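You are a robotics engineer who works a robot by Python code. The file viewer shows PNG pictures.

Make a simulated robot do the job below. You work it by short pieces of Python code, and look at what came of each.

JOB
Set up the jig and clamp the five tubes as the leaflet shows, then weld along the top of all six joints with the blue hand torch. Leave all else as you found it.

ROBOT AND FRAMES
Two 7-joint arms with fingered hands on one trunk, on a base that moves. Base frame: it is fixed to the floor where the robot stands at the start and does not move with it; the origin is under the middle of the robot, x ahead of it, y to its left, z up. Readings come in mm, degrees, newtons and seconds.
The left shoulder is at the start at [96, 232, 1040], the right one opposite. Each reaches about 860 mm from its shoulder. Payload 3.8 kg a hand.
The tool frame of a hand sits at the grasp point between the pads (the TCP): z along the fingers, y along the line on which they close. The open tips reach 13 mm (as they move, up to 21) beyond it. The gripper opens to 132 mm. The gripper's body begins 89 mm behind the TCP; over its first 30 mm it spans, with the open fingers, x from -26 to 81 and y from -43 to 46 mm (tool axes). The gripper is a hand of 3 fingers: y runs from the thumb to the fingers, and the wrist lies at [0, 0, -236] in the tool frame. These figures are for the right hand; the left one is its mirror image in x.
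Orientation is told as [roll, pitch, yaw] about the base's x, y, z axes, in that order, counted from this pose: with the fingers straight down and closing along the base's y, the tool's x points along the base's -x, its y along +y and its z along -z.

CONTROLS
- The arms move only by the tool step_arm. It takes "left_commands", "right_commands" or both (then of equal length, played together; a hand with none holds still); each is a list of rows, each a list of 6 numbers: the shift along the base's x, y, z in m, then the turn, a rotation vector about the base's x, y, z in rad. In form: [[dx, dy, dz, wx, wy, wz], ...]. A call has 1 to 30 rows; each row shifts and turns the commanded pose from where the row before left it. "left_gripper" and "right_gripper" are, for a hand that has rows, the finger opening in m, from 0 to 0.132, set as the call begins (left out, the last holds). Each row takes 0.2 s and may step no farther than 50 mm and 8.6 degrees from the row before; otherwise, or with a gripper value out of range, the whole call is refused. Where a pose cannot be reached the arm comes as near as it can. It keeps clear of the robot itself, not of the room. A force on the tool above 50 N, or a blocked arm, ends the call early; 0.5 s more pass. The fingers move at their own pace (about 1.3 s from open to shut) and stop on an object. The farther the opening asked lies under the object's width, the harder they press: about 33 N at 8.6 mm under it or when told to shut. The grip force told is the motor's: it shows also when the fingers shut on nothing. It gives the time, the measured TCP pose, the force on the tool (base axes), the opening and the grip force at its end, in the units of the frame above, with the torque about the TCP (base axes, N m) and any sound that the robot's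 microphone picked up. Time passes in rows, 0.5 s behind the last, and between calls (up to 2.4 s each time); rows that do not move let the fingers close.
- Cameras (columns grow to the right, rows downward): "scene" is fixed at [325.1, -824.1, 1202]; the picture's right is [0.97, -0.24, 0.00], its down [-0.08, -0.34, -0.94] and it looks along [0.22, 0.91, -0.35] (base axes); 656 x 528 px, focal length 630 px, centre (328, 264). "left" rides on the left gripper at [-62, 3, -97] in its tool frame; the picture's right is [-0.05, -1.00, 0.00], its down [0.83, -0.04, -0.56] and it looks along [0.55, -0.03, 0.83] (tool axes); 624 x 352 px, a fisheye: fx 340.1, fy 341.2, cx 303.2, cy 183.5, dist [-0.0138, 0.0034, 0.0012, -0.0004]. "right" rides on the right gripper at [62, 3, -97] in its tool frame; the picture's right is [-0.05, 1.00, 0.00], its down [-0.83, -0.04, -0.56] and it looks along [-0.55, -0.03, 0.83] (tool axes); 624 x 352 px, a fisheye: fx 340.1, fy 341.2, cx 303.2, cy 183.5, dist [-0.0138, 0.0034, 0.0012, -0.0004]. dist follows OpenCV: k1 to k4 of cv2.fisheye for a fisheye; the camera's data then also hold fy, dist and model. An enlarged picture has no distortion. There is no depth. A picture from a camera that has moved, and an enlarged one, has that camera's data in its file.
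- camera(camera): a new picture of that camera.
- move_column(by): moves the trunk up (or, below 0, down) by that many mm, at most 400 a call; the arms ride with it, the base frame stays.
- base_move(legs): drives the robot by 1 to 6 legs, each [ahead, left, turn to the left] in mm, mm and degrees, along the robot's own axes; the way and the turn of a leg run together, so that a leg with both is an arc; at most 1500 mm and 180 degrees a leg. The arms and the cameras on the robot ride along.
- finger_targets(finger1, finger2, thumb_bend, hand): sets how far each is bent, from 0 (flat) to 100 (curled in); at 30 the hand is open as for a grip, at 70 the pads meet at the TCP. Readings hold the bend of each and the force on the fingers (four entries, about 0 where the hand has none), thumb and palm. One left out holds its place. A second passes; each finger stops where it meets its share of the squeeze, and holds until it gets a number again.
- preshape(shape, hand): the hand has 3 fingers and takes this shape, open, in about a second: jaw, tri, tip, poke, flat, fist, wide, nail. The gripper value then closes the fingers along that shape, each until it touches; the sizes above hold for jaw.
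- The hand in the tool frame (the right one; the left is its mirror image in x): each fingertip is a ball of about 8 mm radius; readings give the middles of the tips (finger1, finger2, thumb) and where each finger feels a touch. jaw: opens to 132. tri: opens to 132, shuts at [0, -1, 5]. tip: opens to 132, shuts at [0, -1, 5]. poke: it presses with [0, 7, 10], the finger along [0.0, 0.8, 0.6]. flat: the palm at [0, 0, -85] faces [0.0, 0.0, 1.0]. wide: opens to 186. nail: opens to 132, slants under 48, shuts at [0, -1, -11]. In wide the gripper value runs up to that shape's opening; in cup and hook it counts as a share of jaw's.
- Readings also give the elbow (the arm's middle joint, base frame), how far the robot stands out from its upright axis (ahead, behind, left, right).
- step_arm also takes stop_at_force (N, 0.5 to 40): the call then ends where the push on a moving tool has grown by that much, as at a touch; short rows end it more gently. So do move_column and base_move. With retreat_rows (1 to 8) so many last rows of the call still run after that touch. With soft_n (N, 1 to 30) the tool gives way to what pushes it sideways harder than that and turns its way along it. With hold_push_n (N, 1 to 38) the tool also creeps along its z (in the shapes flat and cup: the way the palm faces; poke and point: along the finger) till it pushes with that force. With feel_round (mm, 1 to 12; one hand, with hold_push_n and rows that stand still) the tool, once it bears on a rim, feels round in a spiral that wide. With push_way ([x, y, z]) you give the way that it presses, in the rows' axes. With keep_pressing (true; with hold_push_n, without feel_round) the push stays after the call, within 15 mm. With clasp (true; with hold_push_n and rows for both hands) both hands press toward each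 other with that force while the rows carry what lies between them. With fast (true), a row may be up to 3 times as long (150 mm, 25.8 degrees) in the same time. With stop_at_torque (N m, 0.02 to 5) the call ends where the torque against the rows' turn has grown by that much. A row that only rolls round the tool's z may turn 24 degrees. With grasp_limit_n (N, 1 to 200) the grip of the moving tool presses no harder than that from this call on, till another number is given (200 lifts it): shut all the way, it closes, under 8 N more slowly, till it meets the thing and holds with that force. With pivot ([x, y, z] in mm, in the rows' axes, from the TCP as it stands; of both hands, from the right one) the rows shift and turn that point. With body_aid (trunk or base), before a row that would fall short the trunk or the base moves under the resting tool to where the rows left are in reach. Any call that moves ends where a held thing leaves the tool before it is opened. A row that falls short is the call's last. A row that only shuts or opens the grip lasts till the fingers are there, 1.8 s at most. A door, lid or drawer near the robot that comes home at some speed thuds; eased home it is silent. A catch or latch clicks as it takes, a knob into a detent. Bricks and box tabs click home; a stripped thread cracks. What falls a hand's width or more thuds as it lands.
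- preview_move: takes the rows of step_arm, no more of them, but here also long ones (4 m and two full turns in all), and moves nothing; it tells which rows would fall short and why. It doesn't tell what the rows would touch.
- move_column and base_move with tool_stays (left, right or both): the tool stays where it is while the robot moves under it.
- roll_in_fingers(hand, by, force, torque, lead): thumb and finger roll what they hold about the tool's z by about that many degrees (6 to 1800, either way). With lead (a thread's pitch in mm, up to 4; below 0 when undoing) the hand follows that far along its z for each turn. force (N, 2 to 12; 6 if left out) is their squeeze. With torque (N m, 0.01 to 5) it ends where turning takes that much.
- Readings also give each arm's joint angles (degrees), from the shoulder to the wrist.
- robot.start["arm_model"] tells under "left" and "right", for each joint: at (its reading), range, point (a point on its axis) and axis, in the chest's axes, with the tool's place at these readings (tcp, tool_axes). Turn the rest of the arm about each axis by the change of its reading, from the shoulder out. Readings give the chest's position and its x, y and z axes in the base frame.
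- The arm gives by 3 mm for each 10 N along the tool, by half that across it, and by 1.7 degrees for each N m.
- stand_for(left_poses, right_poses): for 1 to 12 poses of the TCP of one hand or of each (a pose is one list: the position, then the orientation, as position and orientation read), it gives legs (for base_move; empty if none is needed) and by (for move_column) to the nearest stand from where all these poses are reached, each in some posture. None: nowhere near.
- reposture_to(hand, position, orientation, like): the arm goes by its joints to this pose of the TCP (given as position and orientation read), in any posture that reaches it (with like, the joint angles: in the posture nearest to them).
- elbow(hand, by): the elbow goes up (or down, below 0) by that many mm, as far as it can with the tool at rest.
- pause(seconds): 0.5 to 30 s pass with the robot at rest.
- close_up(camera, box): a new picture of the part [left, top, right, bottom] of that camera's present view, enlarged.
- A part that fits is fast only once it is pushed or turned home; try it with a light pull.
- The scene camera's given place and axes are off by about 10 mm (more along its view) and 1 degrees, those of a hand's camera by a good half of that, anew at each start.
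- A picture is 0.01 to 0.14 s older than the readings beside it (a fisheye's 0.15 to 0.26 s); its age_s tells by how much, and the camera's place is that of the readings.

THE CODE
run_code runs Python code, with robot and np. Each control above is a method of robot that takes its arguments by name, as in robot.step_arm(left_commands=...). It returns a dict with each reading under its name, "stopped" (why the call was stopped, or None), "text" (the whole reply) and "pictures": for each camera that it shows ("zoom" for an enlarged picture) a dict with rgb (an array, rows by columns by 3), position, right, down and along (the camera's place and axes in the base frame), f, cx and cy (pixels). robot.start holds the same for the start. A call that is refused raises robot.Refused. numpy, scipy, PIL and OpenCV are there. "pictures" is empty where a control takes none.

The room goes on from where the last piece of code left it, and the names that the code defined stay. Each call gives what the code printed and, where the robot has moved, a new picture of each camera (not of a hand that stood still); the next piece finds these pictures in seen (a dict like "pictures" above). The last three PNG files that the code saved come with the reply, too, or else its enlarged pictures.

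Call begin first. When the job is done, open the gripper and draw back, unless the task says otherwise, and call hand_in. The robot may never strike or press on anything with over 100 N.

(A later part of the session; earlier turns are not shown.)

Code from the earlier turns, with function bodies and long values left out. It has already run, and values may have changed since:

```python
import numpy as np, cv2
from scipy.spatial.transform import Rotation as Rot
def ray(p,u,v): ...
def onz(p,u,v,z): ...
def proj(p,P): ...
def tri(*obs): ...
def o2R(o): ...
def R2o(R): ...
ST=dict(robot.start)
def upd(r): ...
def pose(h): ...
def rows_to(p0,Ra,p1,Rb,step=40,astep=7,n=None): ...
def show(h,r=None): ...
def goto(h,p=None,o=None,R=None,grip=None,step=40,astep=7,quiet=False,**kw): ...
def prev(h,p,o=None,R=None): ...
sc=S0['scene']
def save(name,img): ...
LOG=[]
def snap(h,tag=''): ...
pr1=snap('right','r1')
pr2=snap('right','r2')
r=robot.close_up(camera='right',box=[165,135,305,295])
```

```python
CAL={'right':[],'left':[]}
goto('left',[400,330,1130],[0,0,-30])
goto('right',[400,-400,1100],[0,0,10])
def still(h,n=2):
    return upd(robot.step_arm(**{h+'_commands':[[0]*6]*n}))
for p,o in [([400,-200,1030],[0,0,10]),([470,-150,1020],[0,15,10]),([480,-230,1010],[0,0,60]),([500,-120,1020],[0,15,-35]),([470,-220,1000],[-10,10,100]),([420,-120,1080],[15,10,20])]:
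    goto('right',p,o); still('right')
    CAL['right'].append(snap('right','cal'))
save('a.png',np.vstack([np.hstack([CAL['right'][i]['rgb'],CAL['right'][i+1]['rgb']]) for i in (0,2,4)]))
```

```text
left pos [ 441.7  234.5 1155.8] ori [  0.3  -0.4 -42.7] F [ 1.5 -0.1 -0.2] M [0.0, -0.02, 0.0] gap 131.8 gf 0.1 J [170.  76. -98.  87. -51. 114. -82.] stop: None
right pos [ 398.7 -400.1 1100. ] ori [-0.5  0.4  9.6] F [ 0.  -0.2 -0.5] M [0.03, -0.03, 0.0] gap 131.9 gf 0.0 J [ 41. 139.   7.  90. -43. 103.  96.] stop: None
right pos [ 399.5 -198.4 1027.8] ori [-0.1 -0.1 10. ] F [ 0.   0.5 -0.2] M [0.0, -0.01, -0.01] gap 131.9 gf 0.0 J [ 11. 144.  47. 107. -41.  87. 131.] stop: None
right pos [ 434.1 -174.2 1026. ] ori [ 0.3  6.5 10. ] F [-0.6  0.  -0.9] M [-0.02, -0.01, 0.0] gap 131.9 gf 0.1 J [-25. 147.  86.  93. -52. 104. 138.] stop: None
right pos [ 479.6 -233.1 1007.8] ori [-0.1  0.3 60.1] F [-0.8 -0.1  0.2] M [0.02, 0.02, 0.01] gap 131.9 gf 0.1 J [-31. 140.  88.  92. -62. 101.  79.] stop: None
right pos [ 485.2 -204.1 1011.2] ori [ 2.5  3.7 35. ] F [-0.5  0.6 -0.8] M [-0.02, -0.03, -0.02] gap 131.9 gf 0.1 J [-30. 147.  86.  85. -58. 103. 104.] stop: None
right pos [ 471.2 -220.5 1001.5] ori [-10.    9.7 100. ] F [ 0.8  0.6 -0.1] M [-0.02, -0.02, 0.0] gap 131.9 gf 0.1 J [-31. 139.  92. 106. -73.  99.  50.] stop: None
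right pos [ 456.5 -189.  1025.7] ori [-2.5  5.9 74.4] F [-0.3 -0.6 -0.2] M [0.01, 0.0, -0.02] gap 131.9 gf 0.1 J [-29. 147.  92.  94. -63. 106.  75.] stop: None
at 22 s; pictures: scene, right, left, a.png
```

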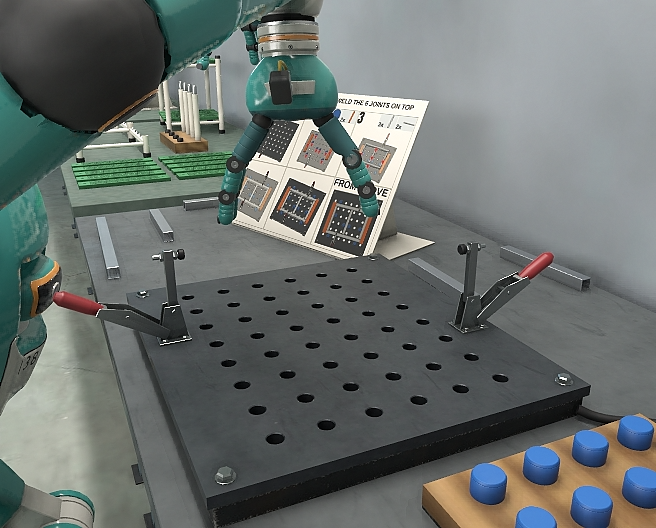

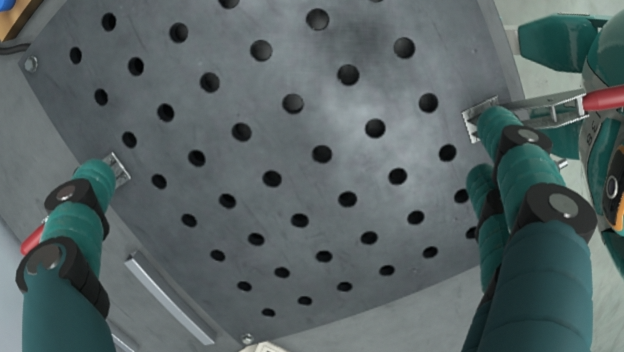

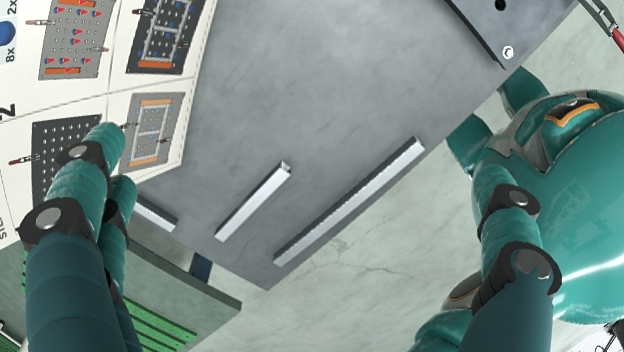

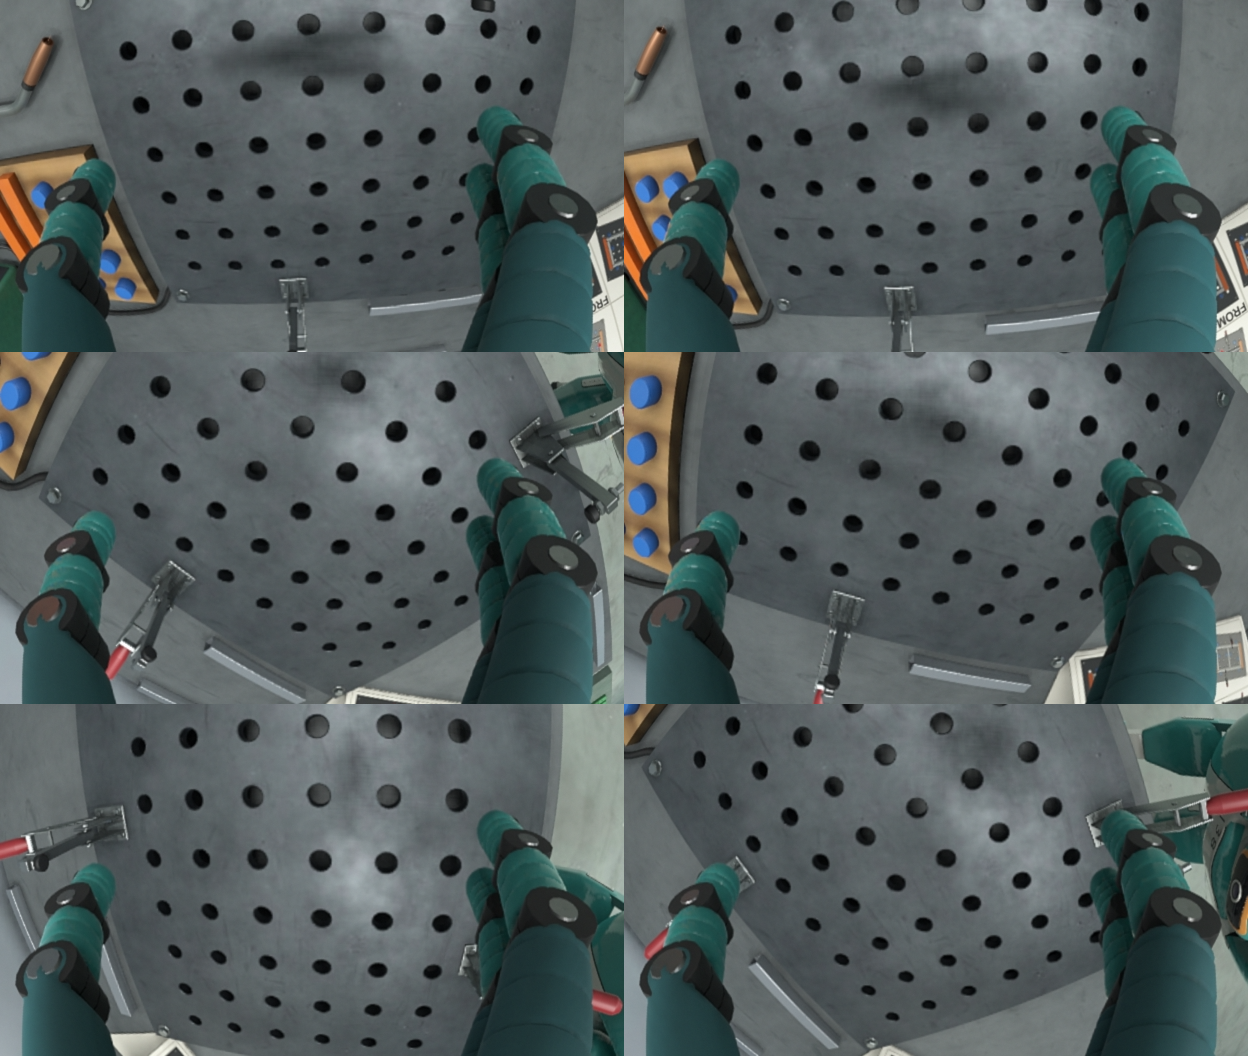

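```python
from scipy.optimize import least_squares
PL=dict(c=np.array([488.5,-144,853.]),yaw=10.9,pitch=50.)
def Rz(a): return Rot.from_euler('z',a,degrees=True).as_matrix()
def P2B(u,v,w=0,pl=None):
    pl=pl or PL
    return pl['c']+Rz(pl['yaw'])@np.array([u,v,w],float)
def B2P(X,pl=None):
    pl=pl or PL
    return Rz(pl['yaw']).T@(np.array(X,float)-pl['c'])
def huv(c,r): return ((r-2.5)*50,(3.5-c)*50)
CORR={'right':np.zeros(6),'left':np.zeros(6),'scene':np.zeros(6)}
def fix(p,h=None,corr=None):
    # corrected camera: shift & turn in the camera's own axes
    h=h or p['h']; c=CORR[h] if corr is None else corr
    A=np.stack([p['right'],p['down'],p['along']],1).astype(float)
    U,_,Vt=np.linalg.svd(A); A=U@Vt
    A2=A@Rot.from_rotvec(np.radians(c[3:6])).as_matrix()
    q=dict(p); q['position']=np.array(p['position'])+A@c[:3]; q['right'],q['down'],q['along']=A2.T
    return q
def ortho(p,ctr,w,h,res,yaw=None):
    # picture of the horizontal plane through ctr; up = plate's u, left = plate's v
    yaw=PL['yaw'] if yaw is None else yaw
    nx,ny=int(round(w/res)),int(round(h/res))
    gx,gy=np.meshgrid((np.arange(nx)-(nx-1)/2)*res,(np.arange(ny)-(ny-1)/2)*res)
    L=np.stack([-gy.ravel(),-gx.ravel(),0*gx.ravel()],1)
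    P=np.array(ctr)+L@Rz(yaw).T
    uv=proj(p,P).astype(np.float32)
    return cv2.remap(p['rgb'],uv[:,0].reshape(ny,nx),uv[:,1].reshape(ny,nx),cv2.INTER_CUBIC)
def find_holes(p,maxd=13):
    out=[]
    for c in range(8):
        for r in range(6):
            X=P2B(*huv(c,r)); uv=proj(p,X); Hh,Ww=p['rgb'].shape[:2]
            if not(14<uv[0]<Ww-14 and 14<uv[1]<Hh-14): continue
            im=ortho(p,X,48,48,0.25).astype(float); g=im.mean(2)
            if (im[...,1]-im[...,0]>28).mean()>0.01: continue
            bg=np.median(g); lo=np.percentile(g,2)
            if lo>0.5*bg: continue
            m=(g<(bg+lo)/2).astype(np.uint8)
            n,lab,st,cen=cv2.connectedComponentsWithStats(m)
            if n<2: continue
            k=1+np.argmax(st[1:,4]); a=st[k,4]*0.0625
            if not 160<a<290: continue
            x,y,ww,hh=st[k,:4]
            if x==0 or y==0 or x+ww==192 or y+hh==192 or abs(ww-hh)>7: continue
            d=(cen[k]-95.5)*0.25
            if np.linalg.norm(d)>maxd: continue
            Xm=X+Rz(PL['yaw'])@np.array([-d[1],-d[0],0])
            out.append((c,r,proj(p,Xm),2*np.sqrt(a/np.pi)))
    return out
obs=[find_holes(fix(p)) for p in CAL['right']]
print([len(o) for o in obs], np.mean([x[3] for o in obs for x in o]))
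def calib(h,views,obs,free_plate=True):
    def un(x):
        pl=dict(c=x[6:9],yaw=x[9]) if free_plate else PL
        return x[:6],pl
    def res(x):
        c,pl=un(x); e=[]
        for p,o in zip(views,obs):
            if not o: continue
            q=fix(p,h,c)
            X=np.array([P2B(*huv(a,b),0,pl) for a,b,_,_ in o])
            e.append((proj(q,X)-np.array([u for _,_,u,_ in o])).ravel())
        return np.concatenate(e)
    x0=np.r_[CORR[h],PL['c'],PL['yaw']] if free_plate else CORR[h].copy()
    s=least_squares(res,x0,loss='soft_l1',f_scale=0.5)
    print('rms',np.sqrt(np.mean(res(s.x)**2)),np.round(s.x,2).tolist())
    return un(s.x)
c,pl=calib('right',CAL['right'],obs)
CORR['right']=c; PL.update(pl)
obs=[find_holes(fix(p),3) for p in CAL['right']]
print([len(o) for o in obs], np.mean([x[3] for o in obs for x in o]))
c,pl=calib('right',CAL['right'],obs)
CORR['right']=c; PL.update(pl)
for p,o in zip(CAL['right'],obs):
    q=fix(p); e=np.array([B2P(onz(q,*u,PL['c'][2]))[:2]-huv(a,b) for a,b,u,_ in o]); print(np.round(e.mean(0),2).tolist(),np.round(e.std(0),2).tolist())
```

```text
[37, 24, 26, 28, 22, 20] 16.966423937305127
rms 0.7196079132693306 [0.03, -3.64, 16.68, -0.29, 1.18, -1.31, 494.27, -142.87, 847.24, 12.65]
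[38, 33, 34, 29, 29, 36] 16.27299181344653
rms 0.7134951767065556 [1.71, -2.22, 14.03, -0.12, 0.78, -0.73, 494.04, -143.16, 849.46, 11.94]
[-0.32, 0.01] [0.27, 0.3]
[-0.02, -0.79] [0.18, 0.32]
[-0.24, -0.17] [0.19, 0.29]
[0.11, 1.47] [0.37, 0.5]
[-0.28, -1.17] [0.5, 0.63]
[0.73, 0.82] [0.2, 0.2]
at 22 s; pictures: none, as the robot has not moved
```

```python
def pnp(p,o,x0=None):
    X=np.array([P2B(*huv(a,b)) for a,b,_,_ in o]); U=np.array([u for _,_,u,_ in o])
    f=lambda x:(proj(fix(p,None,x),X)-U).ravel()
    s=least_squares(f,CORR[p['h']] if x0 is None else x0,loss='soft_l1',f_scale=0.3)
    return s.x,np.sqrt(np.mean(f(s.x)**2))
for p,o in zip(CAL['right'],obs):
    x,e=pnp(p,o); q=fix(p,None,x)
    A=np.stack([p['right'],p['down'],p['along']],1)
    print(np.round(x,2).tolist(),round(e,2),'| cam in tool (given)',np.round(p['R'].T@(p['position']-p['tcp']),1),np.round(p['R'].T@p['along'],3).tolist(),'| fitted',np.round(p['R'].T@(q['position']-p['tcp']),1))
print(ST['text'])
```

```text
[1.88, -1.86, 15.01, -0.1, 0.75, -0.69] 0.1 | cam in tool (given) [ 61.8   3.1 -97.3] [-0.556, -0.029, 0.831] | fitted [ 54.9   4.6 -83.8]
[3.18, -2.74, 14.64, -0.21, 0.66, -0.73] 0.22 | cam in tool (given) [ 60.5   2.9 -97.8] [-0.553, -0.032, 0.833] | fitted [ 54.5   5.8 -84. ]
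[1.83, -2.16, 13.43, -0.15, 0.74, -0.74] 0.07 | cam in tool (given) [ 60.5   1.7 -96.6] [-0.556, -0.028, 0.831] | fitted [ 54.7   3.2 -84.2]
[1.77, -2.65, 14.63, -0.09, 0.54, -0.71] 0.12 | cam in tool (given) [ 59.5   4.5 -98.2] [-0.556, -0.024, 0.83] | fitted [ 53.4   6.1 -84.6]
[3.09, -3.5, 13.58, -0.56, 0.46, -0.92] 0.2 | cam in tool (given) [ 61.7   3.  -96.7] [-0.553, -0.029, 0.833] | fitted [ 56.9   5.9 -83.4]
[3.18, -3.85, 13.36, -0.24, 0.57, -0.79] 0.12 | cam in tool (given) [ 62.    3.4 -97.8] [-0.554, -0.029, 0.832] | fitted [ 57.6   6.4 -84.5]
time_s: 22.0
left_position: [441.6, 234.7, 1155.9]
left_orientation: [0.2, -0.3, -42.8]
left_force: [-0.4, -0.1, -0.2]
left_mean force: [0.09, -0.01, -0.01]
left_moment: [0.0, -0.01, 0.04]
left_finger_gap: 131.8
left_finger_force: 0.1
left_shape: jaw
left_bend: [30.0, 30.0, 30.0]
left_finger forces: [0.0, 0.0, 0.0, 0.1, 0.0, 0.0]
left_fingertips: [[-12.4, 74.4, 5.6], [11.9, 73.7, 5.4], [-0.7, -74.9, 4.0]]
left_joint angles: [170.5, 75.5, -97.9, 86.7, -51.1, 114.7, -82.5]
left_elbow: [256.5, 422.8, 1249.8]
right_position: [456.5, -189.1, 1025.6]
right_orientation: [-2.5, 5.9, 74.5]
right_force: [0.0, 0.2, -0.4]
right_mean force: [0.11, 0.04, -0.15]
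right_moment: [0.03, -0.01, 0.03]
right_finger_gap: 131.9
right_finger_force: 0.0
right_shape: jaw
right_bend: [30.0, 30.0, 30.0]
right_finger forces: [0.1, 0.0, 0.1, 0.0, 0.0, 0.0]
right_fingertips: [[11.7, 73.6, 4.7], [-12.3, 73.8, 4.8], [0.0, -75.2, 4.2]]
right_joint angles: [-28.7, 146.7, 91.9, 94.4, -62.6, 106.2, 74.9]
right_elbow: [285.8, -402.5, 1189.4]
right joints allow a turn about the tool's z of: [100.0, -240.0]
trunk travel left (down, up): [-325.0, 157.0]
robot x, y, heading: [-0.6, 1.2, 0.2]
stands out: [541.0, 283.0, 495.0, 472.0]
chest position: [51.6, 0.3, 1026.1]
chest axes: [[0.8578, 0.0, -0.514], [0.0, 1.0, 0.0], [0.514, 0.0, 0.8578]]
at 22 s; pictures: none, as the robot has not moved
```

```python
AM=robot.start['arm_model']
def chest():
    return np.array(ST['chest position'],float), np.array(ST['chest axes'],float).T
def fk(h,q,ch=None,full=False):
    m=AM[h]; R=np.eye(3); t=np.zeros(3); pts=[]
    for i in range(7):
        a=np.array(m['axis'][i]); a=a/np.linalg.norm(a); p=np.array(m['point'][i])
        pts.append(R@p+t)
        Ri=Rot.from_rotvec(a*np.radians(q[i]-m['at'][i])).as_matrix()
        t=R@(p-Ri@p)+t; R=R@Ri
    P=R@np.array(m['tcp'])+t; Rt=R@np.array(m['tool_axes']).T
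    c,C=ch or chest()
    if full: return c+C@P,C@Rt,np.array([c+C@x for x in pts])
    return c+C@P,C@Rt
for h in('left','right'):
    P,R=fk(h,ST[h+'_joint angles']); print(P,R2o(R),ST[h+'_position'],ST[h+'_orientation'])
RNG=np.array(AM['right']['range']); MID=RNG.mean(1); HALF=(RNG[:,1]-RNG[:,0])/2
def ik(h,P,R,q0=None,ch=None,wl=1.0):
    q0=np.clip(np.array(ST[h+'_joint angles'] if q0 is None else q0,float),RNG[:,0]+.5,RNG[:,1]-.5)
    def f(q):
        p,r=fk(h,q,ch)
        return np.r_[p-P,np.degrees(Rot.from_matrix(r@R.T).as_rotvec())*4,wl*((q-MID)/HALF)**4]
    s=least_squares(f,q0,bounds=(RNG[:,0],RNG[:,1]),max_nfev=60)
    e=f(s.x); marg=np.min(np.minimum(s.x-RNG[:,0],RNG[:,1]-s.x))
    return s.x,np.linalg.norm(e[:6]),marg
def iks(h,P,R,ch=None,n=6):
    rs=np.random.RandomState(0); out=[]
    for k in range(n):
        q0=None if k==0 else MID+HALF*rs.uniform(-.7,.7,7)
        q,e,m=ik(h,np.array(P,float),R,q0,ch); out.append((e>1,-m if e<=1 else e,q,e,m))
    out.sort(key=lambda x:x[:2]); return out[0][2:]
q=fix(pr1)
for n,(u,v) in dict(p00=(384,232),p01=(345,236),p30=(375,304),p31=(343,308),b0a=(299,222),b0b=(308,322),b1a=(252,224),b1b=(273,323)).items():
    print(n,onz(q,u,v,875))
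for P,yw in [([545,-430,870],10),([700,-460,870],10),([630,-620,870],10),(P2B(125,125,20),10),(P2B(-125,125,20),10),(P2B(0,175,20),10),(P2B(-125,-125,20),10),(P2B(100,0,20),100)]:
    q_,e,m=iks('right',P,o2R([0,0,yw]),n=3); print(np.array(P),np.round(q_),round(e,1),round(m))
```

```text
[ 442.2  235.1 1157.4] [  0.2  -0.4 -42.7] [441.6, 234.7, 1155.9] [0.2, -0.3, -42.8]
[ 456.2 -189.8 1027. ] [-2.5  6.  74.4] [456.5, -189.1, 1025.6] [-2.5, 5.9, 74.5]
p00 [ 533.1 -445.3  875. ]
p01 [ 545.1 -492.9  875. ]
p30 [ 680.8 -413.4  875. ]
p31 [ 694.6 -461.5  875. ]
b0a [ 530.1 -552.2  875. ]
b0b [ 739.8 -509.3  875. ]
b1a [ 541.3 -607.6  875. ]
b1b [ 751.3 -565.3  875. ]
[ 545 -430  870] [121.  92. -88.  86. -76.  88. 100.] 0.0 27
[ 700 -460  870] [119.  52. -69.  11. -96.  94.  65.] 16.6 9
[ 630 -620  870] [114.  67. -65.  11. -99.  93.  50.] 26.6 9
[590.5   5.  869.5] [137.  35. -96.  67. -67.  83. 138.] 0.0 32
[345.9 -46.7 869.5] [ 163.   52. -113.  130.  -61.   57.  172.] 0.0 0
[457.8  28.1 869.5] [145.  40. -99.  99. -65.  74. 162.] 0.0 10
[ 397.6 -291.3  869.5] [ -6. 123.  43. 124. -66.  76. 131.] 0.0 20
[ 591.9 -122.5  869.5] [131.  54. -91.  81. -73.  85.  43.] 0.0 30
at 22 s; pictures: none, as the robot has not moved
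```

```python
q=fix(pr1)
for n,(u,v) in dict(f1=(203,38),f2=(567,42),f3=(597,47),wheel=(565,5)).items(): print(n,onz(q,u,v,0))
for n,(u,v) in dict(c=(24,94),e=(300,39),e2=(450,38),e3=(620,58),rc=(110,290)).items(): X=onz(q,u,v,818); print(n,X,B2P(X))
for n,(u,v) in dict(f1=(136,472),f2=(147,519),f3=(90,290),f4=(77,257)).items(): print(n,onz(sc,u,v,0))
poses=[[545,-430,870,0,0,10],[695,-462,870,0,0,10],[645,-585,870,0,0,10],list(P2B(125,125,20))+[0,0,10],list(P2B(-125,125,20))+[0,0,10],list(P2B(0,175,20))+[0,0,10]]
poses=[[float(x) for x in p] for p in poses]
print(robot.stand_for(right_poses=poses)['text'])
print(robot.stand_for(right_poses=poses[:3])['text'])
```

```text
f1 [ 491.3 -901.1    0. ]
f2 [183.9 541.    0. ]
f3 [133.9 747.3   0. ]
wheel [ 36.1 471.8   0. ]
c [ 416.6 -963.5  818. ] [-245.5 -786.5  -31.5]
e [ 331.8 -578.6  818. ] [-248.8 -392.4  -31.5]
e2 [ 296.3 -413.2  818. ] [-249.4 -223.3  -31.5]
e3 [ 225.3 -110.6  818. ] [-256.2   87.4  -31.5]
rc [ 816.1 -894.4  818. ] [ 159.7 -801.6  -31.5]
f1 [142.8 768.8   0. ]
f2 [178.1 567.1   0. ]
f3 [-130.5 2241.1    0. ]
f4 [-252.5 2767.1    0. ]
legs: [[0.0, -225.0, 0.0], [0.0, 0.0, 60.0]]
by: 0.0
legs: [[75.0, -300.0, 0.0], [0.0, 0.0, 15.0]]
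by: 0.0
at 22 s; pictures: scene
```

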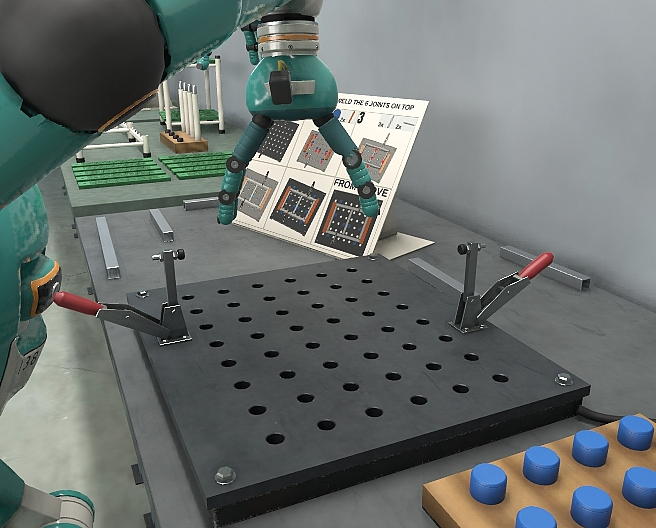

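```python
goto('right',[440,-300,1060],[0,0,60])
r=upd(robot.move_column(by=60)); print(r['stopped'],ST['chest position'],ST['chest axes'],ST['stands out']); show('right'); show('left')
s1=snap('scene'); save('a.png',s1['rgb'])
r=upd(robot.move_column(by=-100)); print(r['stopped'],ST['chest position'],ST['chest axes'],ST['stands out']); show('right'); show('left')
```

```text
right pos [ 439.2 -298.7 1060.2] ori [ 0.1  0.  59.7] F [-0.1 -0.6  0.9] M [0.0, 0.0, 0.02] gap 131.9 gf 0.1 J [-21. 130.  85.  92. -59. 110.  74.] stop: None
None [39.2, -0.5, 1084.7] [[0.9014, 0.0, -0.433], [0.0, 1.0, 0.0001], [0.433, -0.0001, 0.9014]] [518.0, 280.0, 490.0, 508.0]
right pos [ 438.9 -299.7 1119.5] ori [ 0.2  0.  59.9] F [0.5 1.5 0.1] M [0.0, -0.02, -0.02] gap 131.9 gf 0.0 J [  7. 142.  35.  91. -42.  94.  60.] stop: None
left pos [ 441.5  234.4 1217. ] ori [  0.1  -0.2 -42.7] F [ 0.3 -0.3  0.1] M [-0.01, 0.03, 0.02] gap 131.8 gf 0.0 J [161.  74. -94.  84. -52. 115. -84.] stop: None
None [57.8, -0.2, 988.1] [[0.8353, 0.0, -0.5498], [0.0, 1.0, 0.0], [0.5498, 0.0, 0.8353]] [532.0, 292.0, 495.0, 499.0]
right pos [ 437.3 -299.9 1020.6] ori [-0.1 -0.1 59.9] F [0.8 0.8 0.1] M [-0.02, -0.02, -0.02] gap 131.9 gf 0.1 J [ 28. 146.  19.  96. -37.  90.  57.] stop: None
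left pos [ 453.7  234.6 1104.1] ori [ -1.6   1.2 -42.5] F [ 1.2 -0.6 -0.1] M [0.01, -0.01, 0.0] gap 131.8 gf 0.0 J [170.  76. -96.  86. -51. 115. -82.] stop: None
at 26 s; pictures: scene, right, left, a.png
```

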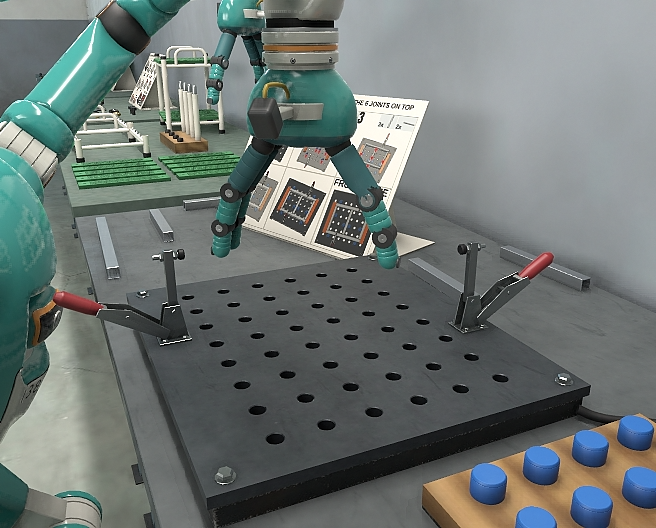

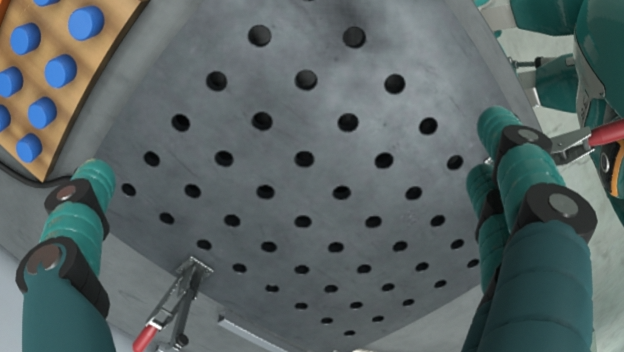

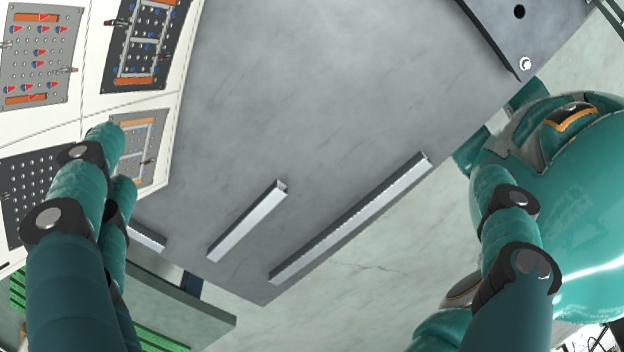

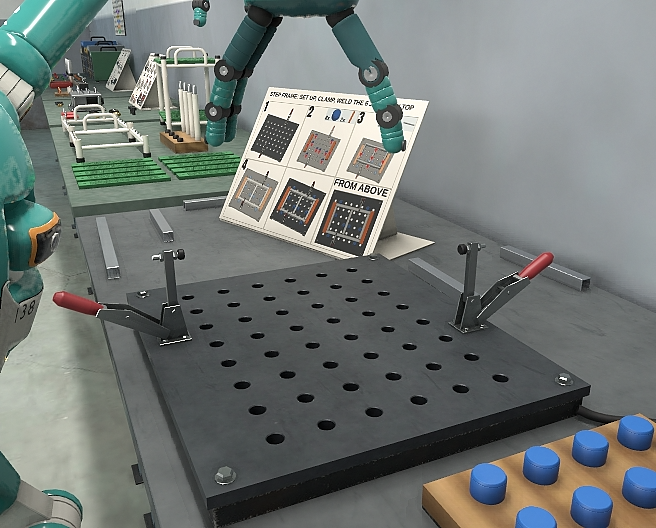

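```python
r=upd(robot.move_column(by=140)); print(r['stopped'],ST['chest position'],ST['chest axes'],ST['stands out'],ST['trunk travel left (down, up)']); show('right'); show('left')
def chest_at(u,v,hd):
    c,C=chest(); x,y,th=ST['robot x, y, heading']
    c0=Rz(-th)@(c-np.array([x,y,0])); C0=Rz(-th)@C
    B=P2B(u,v); B[2]=0; Rr=Rz(PL['yaw']+hd)
    return B+Rr@c0,Rr@C0
T=[([545,-430,870],12),([695,-462,870],12),([695,-462,920],12),([646,-586,870],12),([646,-586,930],12),(P2B(125,125,20),12),(P2B(-125,125,20),12),(P2B(0,175,20),12),(P2B(-125,-125,20),12),(P2B(25,125,80),12)]
for stn in [(-455,130,8),(-455,100,0)]:
    ch=chest_at(*stn); print(stn,ch[0])
    for P,yw in T:
        q_,e,m=iks('right',P,o2R([0,0,yw]),ch,n=2); print('  ',np.array(P),np.round(q_),round(e,1),round(m))
```

```text
None [24.5, 0.3, 1124.7] [[0.9374, 0.0, -0.3482], [0.0, 1.0, 0.0], [0.3482, 0.0, 0.9374]] [533.0, 280.0, 479.0, 483.0] [-425.0, 57.0]
right pos [ 439.8 -300.8 1159.3] ori [ 0.2  0.  59.8] F [-0.1  1.   0. ] M [-0.02, -0.02, 0.01] gap 131.9 gf 0.1 J [  1. 147.  30.  88. -38.  90.  54.] stop: None
left pos [ 455.2  234.6 1241.6] ori [ -1.9   1.4 -42.4] F [0.5 0.3 0.6] M [0.02, -0.03, 0.0] gap 131.8 gf 0.0 J [149.  70. -90.  79. -54. 115. -87.] stop: None
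(-455, 130, 8) [  45.8 -102.5 1124.7]
   [ 545 -430  870] [ 22. 110. -18. 109. -77.  68. 118.] 0.0 35
   [ 695 -462  870] [ 70.  85. -51.  67. -87.  86.  97.] 0.0 29
   [ 695 -462  920] [ 93.  90. -79.  67. -76.  84.  96.] 0.0 31
   [ 646 -586  870] [ 49.  97. -41.  65. -78.  80.  82.] 0.0 35
   [ 646 -586  930] [ 72. 102. -62.  65. -73.  84.  81.] 0.0 31
   [590.5   5.  869.5] [ 119.   41. -104.   76.  -69.   69.  151.] 0.0 21
   [345.9 -46.7 869.5] [ 167.   16. -146.  128.  -14.   14.  145.] 0.0 1
   [457.8  28.1 869.5] [ 143.   31. -129.   99.  -51.   44.  164.] 0.0 8
   [ 397.6 -291.3  869.5] [-24. 122.  32. 141. -86.  59. 161.] 0.0 3
   [492.6 -15.7 929.5] [ 138.   47. -115.  101.  -61.   61.  164.] 0.0 8
(-455, 100, 0) [  52.9 -135.3 1124.7]
   [ 545 -430  870] [ 65.  91. -48. 109. -88.  83. 126.] 0.0 32
   [ 695 -462  870] [ 94.  74. -80.  63. -80.  81.  99.] 0.0 34
   [ 695 -462  920] [100.  75. -80.  63. -79.  86.  99.] 0.0 29
   [ 646 -586  870] [ 86.  88. -77.  66. -77.  78.  87.] 0.0 37
   [ 646 -586  930] [ 94.  90. -79.  66. -76.  85.  87.] 0.0 30
   [590.5   5.  869.5] [ 119.   23. -100.   57.  -68.   74.  144.] 0.0 28
   [345.9 -46.7 869.5] [  73.   21.  -46.  114. -114.  115.  172.] 52.3 0
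   [457.8  28.1 869.5] [ 138.   20. -119.   85.  -52.   53.  162.] 0.0 10
   [ 397.6 -291.3  869.5] [-42. 139.  53. 134. -82.  56. 163.] 0.0 8
   [492.6 -15.7 929.5] [ 139.   31. -114.   88.  -54.   62.  158.] 0.0 14
at 28 s; pictures: scene, right, left
```

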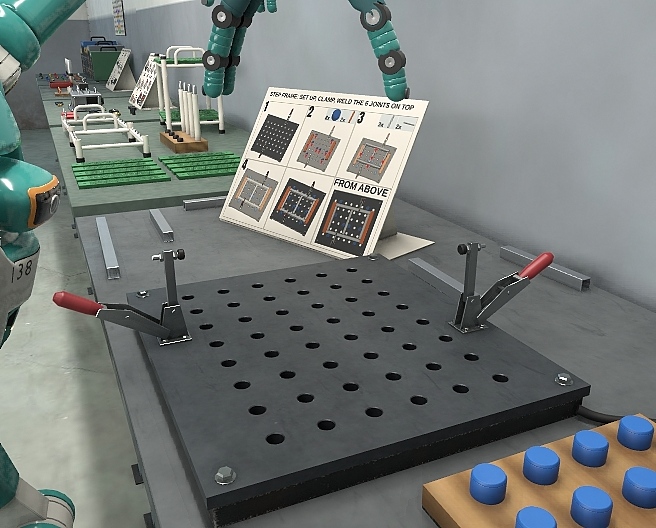

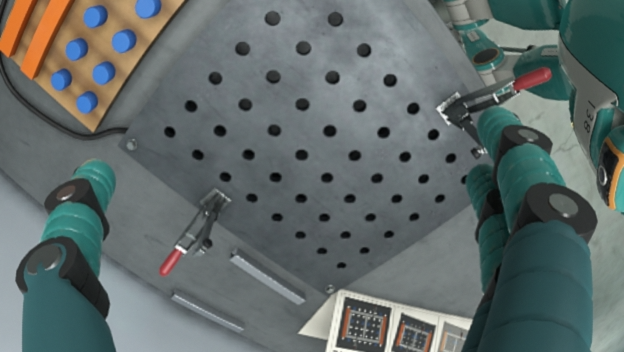

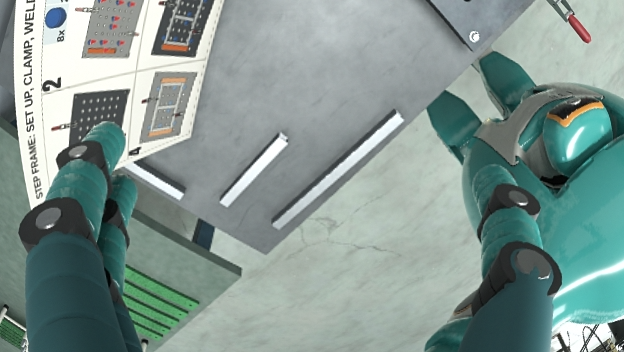

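```python
def drive_to(u,v,hd,**kw):
    x,y,th=ST['robot x, y, heading']; B=P2B(u,v)
    d=Rz(-th)@np.array([B[0]-x,B[1]-y,0]); t=PL['yaw']+hd-th
    legs=[[float(d[0]),float(d[1]),0.]]
    if abs(t)>0.7: legs.append([0.,0.,float(t)])
    r=upd(robot.base_move(legs=legs,**kw)); print(legs,r['stopped'],ST['robot x, y, heading'],ST['chest position'])
    return r
drive_to(-490,130,8)
show('right'); show('left')
p=snap('right'); o=find_holes(fix(p)); print(len(o)); x,e=pnp(p,o); print(np.round(x,2).tolist(),e)
```

```text
[[-12.16610164812291, -118.52800680747855, 0.0], [0.0, 0.0, 19.742484652536763]] None [-9.8, -114.3, 19.9] [10.6, -109.7, 1125.1]
right pos [ 501.6 -250.7 1160.5] ori [ 0.1 -0.1 79.7] F [ 0.   0.9 -0.7] M [0.03, -0.01, 0.01] gap 131.9 gf 0.0 J [  1. 147.  30.  88. -38.  90.  54.] stop: None
left pos [ 335.4  257.5 1242.6] ori [ -1.8   1.3 -22.6] F [ 1.   0.5 -0.8] M [0.01, 0.03, -0.02] gap 131.8 gf 0.0 J [149.  70. -90.  79. -54. 115. -87.] stop: None
40
[1.2, -2.08, 15.0, -0.15, 0.83, -0.67] 0.07713013543179359
at 31 s; pictures: scene, right, left
```

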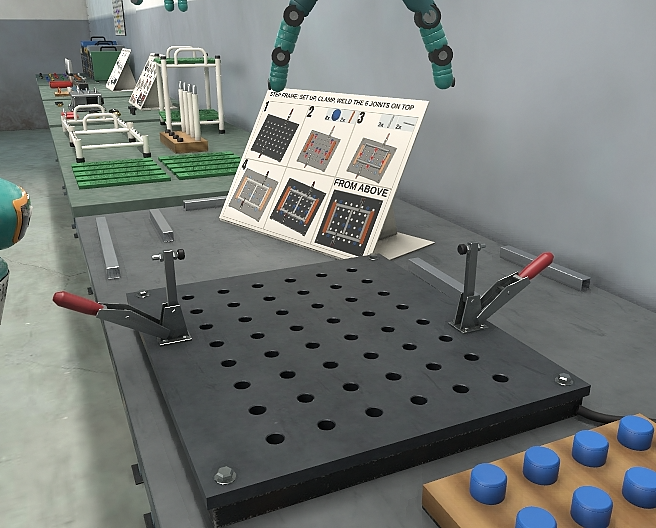

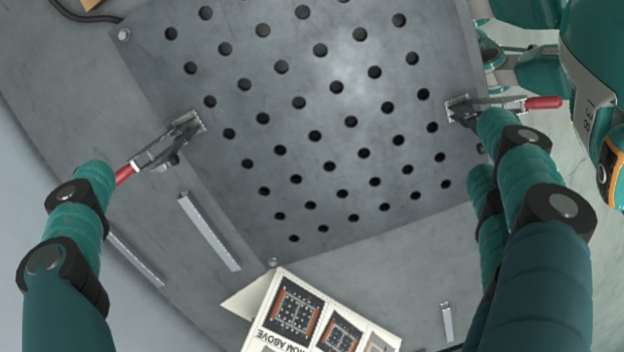

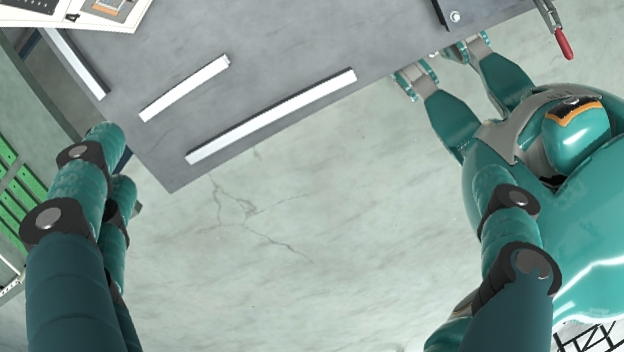

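```python
CAL['right'].append(p)
KNOWN=set(robot.start.keys())
def extra(r):
    return {k:v for k,v in r.items() if k not in KNOWN and 'mean force' not in k and 'allow a turn' not in k}
def goto(h,p=None,o=None,R=None,grip=None,step=40,astep=7,quiet=False,**kw):
    p0,Ra=pose(h)
    if p is None: p=p0
    p=np.array(p,float)
    Rb=R if R is not None else (o2R(o) if o is not None else Ra)
    rows=rows_to(p0,Ra,p,Rb,step,astep)
    while rows:
        a={h+'_commands':[list(map(float,x)) for x in rows[:30]]}
        if grip is not None: a[h+'_gripper']=grip/1000
        r=upd(robot.step_arm(**a,**kw)); rows=rows[30:]
        if r['stopped']: break
    p1,R1=pose(h); r['err']=np.linalg.norm(p1-p); r['aerr']=np.degrees(Rot.from_matrix(R1@Rb.T).magnitude())
    bad=(r['err']>5 or r['aerr']>2) and not r['stopped']
    r['short']=bad
    if not quiet or bad or r['stopped']: show(h,r)
    ex={k:v for k,v in extra(r).items() if k not in('err','aerr','short')}
    if bad: print('  !!! SHORT',round(r['err'],1),round(r['aerr'],1),[l for l in r['text'].split('\n') if not l.startswith(('left_','right_'))])
    elif ex: print('  ',ex)
    return r
for P,o in [([500,-220,1030],[0,0,60]),([540,-200,1000],[0,-25,40]),([500,-220,980],[25,0,40]),([480,-160,980],[-25,0,40]),([470,-200,960],[0,18,60]),([520,-200,930],[0,0,60]),([520,-200,930],[0,0,12]),([500,-150,930],[0,0,-30]),([500,-150,930],[0,0,30]),([500,-200,930],[0,0,100])]:
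    r=goto('right',P,o); still('right')
    CAL['right'].append(snap('right','cal'))
```

```text
right pos [ 498.6 -219.  1029.8] ori [ 0.2  0.1 59.9] F [ 0.  -0.3  0.4] M [-0.03, -0.01, -0.01] gap 131.9 gf 0.1 J [-20. 142.  46. 102. -52.  75.  88.] stop: None
right pos [ 541.3 -200.7  999.7] ori [ -0.1 -25.1  40. ] F [-0.2  0.3  0.2] M [-0.01, 0.01, 0.0] gap 131.9 gf 0.1 J [-16. 132.  38. 116. -74.  48. 120.] stop: None
right pos [ 499.8 -220.5  980.3] ori [25.3 -0.1 40.2] F [0.4 0.9 0.3] M [0.03, -0.02, -0.03] gap 131.9 gf 0.1 J [-34. 136.  45.  93. -32.  70.  86.] stop: None
right pos [ 486.3 -173.3  980.8] ori [-13.2   0.2  40.1] F [-0.3  0.2 -0.3] M [0.04, 0.02, -0.02] gap 131.9 gf 0.1 J [-58. 147.  90. 108. -82.  92. 134.] stop: None
  !!! SHORT 14.7 11.8 ['time_s: 39.3', 'right hand out of reach, approached as far as the arm can: row 7 (row 7: joint 2 at its end (1 is at the shoulder); short by 8.0 mm and 6.0 degrees)', "right joints allow a turn about the tool's z of: [30.0, -300.0]", 'trunk travel left (down, up): [-423.0, 58.0]', 'robot x, y, heading: [-9.8, -114.3, 19.9]', 'stands out: [532.0, 280.0, 479.0, 495.0]', 'chest position: [10.5, -108.8, 1127.1]', 'chest axes: [[0.8819, 0.3176, -0.3483], [-0.3388, 0.9408, -0.0001], [0.3277, 0.1181, 0.9374]]']
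right pos [ 480.5 -186.4  972.5] ori [-9.   7.6 46.6] F [ 0.   0.3 -1.2] M [-0.01, 0.01, -0.06] gap 131.9 gf 0.1 J [-59. 147.  88. 103. -76.  92. 122.] stop: None
  !!! SHORT 21.2 17.7 ['time_s: 40.7', 'right hand out of reach, approached as far as the arm can: row 3 (row 3: joint 2 at its end (1 is at the shoulder); short by 7.0 mm and 6.0 degrees)', "right joints allow a turn about the tool's z of: [50.0, -290.0]", 'trunk travel left (down, up): [-423.0, 58.0]', 'robot x, y, heading: [-9.8, -114.3, 19.9]', 'stands out: [532.0, 280.0, 480.0, 498.0]', 'chest position: [7.7, -110.0, 1128.5]', 'chest axes: [[0.8849, 0.3187, -0.3395], [-0.3388, 0.9408, 0.0], [0.3195, 0.115, 0.9406]]']
right pos [ 518.  -201.5  930. ] ori [ 0.1  0.  60. ] F [-0.1  0.1  0.1] M [0.02, 0.02, 0.03] gap 131.9 gf 0.1 J [-58. 141.  77. 100. -72.  75.  96.] stop: None
right pos [ 518.9 -198.8  929.2] ori [ 0.1  0.  12.1] F [ 0.  -0.6  0.2] M [0.0, 0.03, -0.01] gap 131.9 gf 0.0 J [-52. 142.  69. 100. -69.  71. 144.] stop: None
right pos [ 506.6 -170.1  930.6] ori [  0.   -0.2 -14. ] F [-0.2  0.2 -0.2] M [0.01, -0.03, -0.01] gap 131.9 gf 0.0 J [-48. 147.  66. 100. -67.  69. 173.] stop: None
  !!! SHORT 21.2 16.0 ['time_s: 47.8', 'right hand out of reach, approached as far as the arm can: row 5 (row 5: joint 2, 7 at its end (1 is at the shoulder); short by 6.0 mm and 4.0 degrees)', "right joints allow a turn about the tool's z of: [0.0, -340.0]", 'trunk travel left (down, up): [-423.0, 58.0]', 'robot x, y, heading: [-9.9, -114.3, 19.9]', 'stands out: [534.0, 280.0, 480.0, 499.0]', 'chest position: [9.7, -110.2, 1128.7]', 'chest axes: [[0.8843, 0.3185, -0.3414], [-0.3388, 0.9408, -0.0001], [0.3212, 0.1157, 0.9399]]']
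right pos [ 501.8 -151.1  929. ] ori [ 0.3 -0.1 27.5] F [-1.2  0.2 -0.5] M [-0.01, 0.0, 0.02] gap 131.9 gf 0.0 J [-67. 147.  91. 100. -78.  80. 137.] stop: None
  !!! SHORT 2.3 2.5 ['time_s: 50.2', "right joints allow a turn about the tool's z of: [0.0, 0.0]", 'trunk travel left (down, up): [-423.0, 58.0]', 'robot x, y, heading: [-9.8, -114.3, 19.9]', 'stands out: [532.0, 280.0, 480.0, 507.0]', 'chest position: [10.2, -108.5, 1127.8]', 'chest axes: [[0.8833, 0.3181, -0.3445], [-0.3388, 0.9408, -0.0001], [0.3241, 0.1168, 0.9388]]']
right pos [ 499.6 -198.9  931.8] ori [ -0.3   0.  100.7] F [ 0.7  0.1 -0.1] M [0.01, -0.01, -0.02] gap 131.9 gf 0.1 J [-54. 140.  72. 105. -72.  72.  59.] stop: None
at 54 s; pictures: scene, right
```

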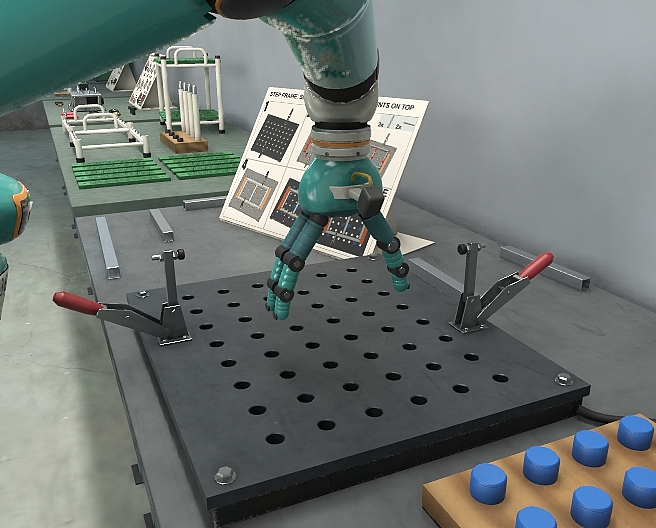

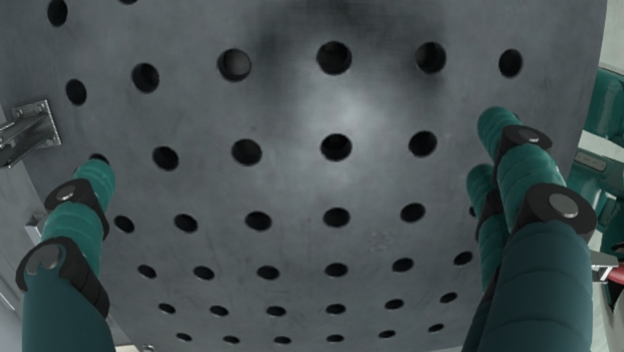

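```python
def campose(q): return np.array(q['position'],float),np.stack([q['right'],q['down'],q['along']],1)
def handeye(h,views,free_plate=True,free_scale=False):
    # camera pose in plate frame from PnP, then fit mount + plate to the readings
    D=[]
    for p in views:
        o=find_holes(fix(p),8)
        if len(o)<8: continue
        x,e=pnp(p,o); o=find_holes(fix(p,None,x),1.5); x,e=pnp(p,o,x)
        q=fix(p,None,x); c,A=campose(q)
        D.append((p,B2P(c),Rz(PL['yaw']).T@A,e,len(o),np.mean([k[3] for k in o])))
    print([(round(d[3],2),d[4],round(d[5],1)) for d in D])
    sg=1 if h=='right' else -1
    A0=np.array([[-0.05,sg*1,0],[-0.83*sg,-0.04,-0.56],[-0.55*sg,-0.03,0.83]]).T; U,_,Vt=np.linalg.svd(A0); A0=U@Vt
    def un(x):
        t=x[:3]; A=A0@Rot.from_rotvec(np.radians(x[3:6])).as_matrix()
        c=x[6:9] if free_plate else PL['c']; yw=x[9] if free_plate else PL['yaw']; s=1+x[10]/100 if free_scale else 1
        return t,A,c,yw,s
    def res(x):
        t,A,c,yw,s=un(x); e=[]
        for p,cp,Ap,*_ in D:
            Rt=Rz(yw)@Ap@A.T; P=c+Rz(yw)@cp*s-Rt@t
            e.append(np.r_[(P-p['tcp'])/0.7,np.degrees(Rot.from_matrix(Rt@p['R'].T).as_rotvec())/0.18])
        return np.concatenate(e+[x[6:]*1e-6])
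    s=least_squares(res,np.r_[62*sg,3,-97,0,0,0,PL['c'],PL['yaw'],0])
    E=res(s.x)[:-5].reshape(-1,6)*np.array([.7]*3+[.18]*3)
    print(np.round(s.x,2).tolist()); print('sd',np.round(np.sqrt(np.diag(np.linalg.pinv(s.jac.T@s.jac))),2).tolist()); print('res sd',np.round(E.std(0),2).tolist())
    return un(s.x),E
out,E=handeye('right',CAL['right'],True,True)
out,E=handeye('right',CAL['right'],True,False)
print(np.round(E,2).tolist())
```

```text
[(np.float64(0.1), 37, np.float64(16.2)), (np.float64(0.22), 33, np.float64(16.3)), (np.float64(0.07), 34, np.float64(16.2)), (np.float64(0.12), 29, np.float64(16.4)), (np.float64(0.09), 35, np.float64(16.2)), (np.float64(0.14), 37, np.float64(16.3)), (np.float64(0.08), 40, np.float64(16.4)), (np.float64(0.08), 30, np.float64(16.4)), (np.float64(0.07), 18, np.float64(16.0)), (np.float64(0.08), 32, np.float64(16.0)), (np.float64(0.09), 24, np.float64(16.2)), (np.float64(0.15), 27, np.float64(16.4)), (np.float64(0.1), 26, np.float64(16.2)), (np.float64(0.08), 16, np.float64(16.4)), (np.float64(0.13), 19, np.float64(16.3)), (np.float64(0.11), 19, np.float64(16.3)), (np.float64(0.22), 26, np.float64(16.1))]
[56.9, 9.62, -89.9, -0.12, -0.24, 1.01, 492.72, -143.48, 855.22, 10.06, -0.02]
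sd [0.4, 0.41, 1.0, 0.04, 0.1, 0.15, 0.36, 0.35, 1.02, 0.18, 0.25]
res sd [0.8, 0.46, 0.42, 0.08, 0.09, 0.07]
[(np.float64(0.1), 37, np.float64(16.2)), (np.float64(0.22), 33, np.float64(16.3)), (np.float64(0.07), 34, np.float64(16.2)), (np.float64(0.12), 29, np.float64(16.4)), (np.float64(0.09), 35, np.float64(16.2)), (np.float64(0.14), 37, np.float64(16.3)), (np.float64(0.08), 40, np.float64(16.4)), (np.float64(0.08), 30, np.float64(16.4)), (np.float64(0.07), 18, np.float64(16.0)), (np.float64(0.08), 32, np.float64(16.0)), (np.float64(0.09), 24, np.float64(16.2)), (np.float64(0.15), 27, np.float64(16.4)), (np.float64(0.1), 26, np.float64(16.2)), (np.float64(0.08), 16, np.float64(16.4)), (np.float64(0.13), 19, np.float64(16.3)), (np.float64(0.11), 19, np.float64(16.3)), (np.float64(0.22), 26, np.float64(16.1))]
[56.92, 9.63, -89.92, -0.12, -0.24, 1.01, 492.72, -143.47, 855.19, 10.06, 0.0]
sd [0.34, 0.41, 0.97, 0.04, 0.1, 0.15, 0.36, 0.33, 0.96, 0.18, 0.0]
res sd [0.8, 0.46, 0.42, 0.08, 0.09, 0.07]
[[-0.3, -0.01, -0.36, -0.06, -0.06, 0.01], [-0.08, -0.51, -0.43, -0.08, 0.04, -0.11], [1.0, 0.02, 0.12, 0.07, -0.07, 0.04], [0.41, 0.71, 0.11, 0.15, -0.05, 0.04], [-0.12, 0.73, 0.14, -0.09, -0.01, -0.01], [-1.12, -0.45, 0.62, -0.07, -0.05, -0.06], [0.41, -0.05, -0.29, 0.02, -0.07, 0.01], [0.49, -0.5, 0.78, 0.02, -0.12, -0.09], [0.74, -0.31, 0.18, -0.08, -0.12, -0.06], [1.15, 0.59, 0.62, 0.17, 0.06, 0.05], [-0.39, -0.23, -0.56, -0.05, 0.09, 0.0], [0.54, 0.02, -0.09, 0.1, 0.23, -0.06], [-2.22, 0.68, -0.38, -0.03, -0.01, 0.02], [-0.54, -0.3, -0.19, -0.05, 0.04, -0.1], [0.18, 0.56, -0.02, -0.04, -0.01, -0.06], [-0.53, -0.63, 0.47, -0.03, 0.12, 0.14], [0.39, -0.32, -0.71, 0.09, 0.1, 0.07]]
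at 54 s; pictures: none, as the robot has not moved
```

```python
HE={'right':(out[0].copy(),out[1].copy())}
PL['c']=out[2].copy(); PL['yaw']=float(out[3])
def cam_from(p,tcp,R):
    t,A=HE[p['h']]; q=dict(p); q['position']=tcp+R@t; q['right'],q['down'],q['along']=(R@A).T; q['tcp']=tcp; q['R']=R
    return q
def setcorr(h,views):
    cs=[]
    for p in views:
        q=cam_from(p,p['tcp'],p['R']); c,A=campose(p); U,_,Vt=np.linalg.svd(A); A=U@Vt; c2,A2=campose(q)
        cs.append(np.r_[A.T@(c2-c),np.degrees(Rot.from_matrix(A.T@A2).as_rotvec())])
    CORR[h]=np.mean(cs,0); print(np.round(CORR[h],2).tolist(),np.round(np.std(cs,0),2).tolist())
setcorr('right',CAL['right'])
def mark(img,pts,s=1,col=(255,0,0),r=3):
    im=cv2.resize(img,None,fx=s,fy=s,interpolation=cv2.INTER_CUBIC) if s!=1 else img.copy()
    for u in np.atleast_2d(pts):
        cv2.circle(im,(int(round(((u[0]+.5)*s-.5)*16)),int(round(((u[1]+.5)*s-.5)*16))),int(r*16),col,1,cv2.LINE_AA,4)
    return im
p=CAL['right'][-1]; q=cam_from(p,p['tcp'],p['R'])
tips=np.array([p['tcp']+p['R']@np.array(t) for t in ST['right_fingertips']])
print(proj(q,tips))
im=mark(p['rgb'],proj(q,tips),2,r=34)
save('a.png',im)
s=snap('scene'); o=find_holes(fix(s),14); print(len(o))
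```

```text
[6.7, -0.58, 8.49, -0.16, -0.25, 0.88] [1.09, 1.03, 0.82, 0.08, 0.1, 0.07]
[[497.6 127.5]
 [484.6 185.5]
 [ 91.6 182.4]]
42
at 54 s; pictures: a.png
```

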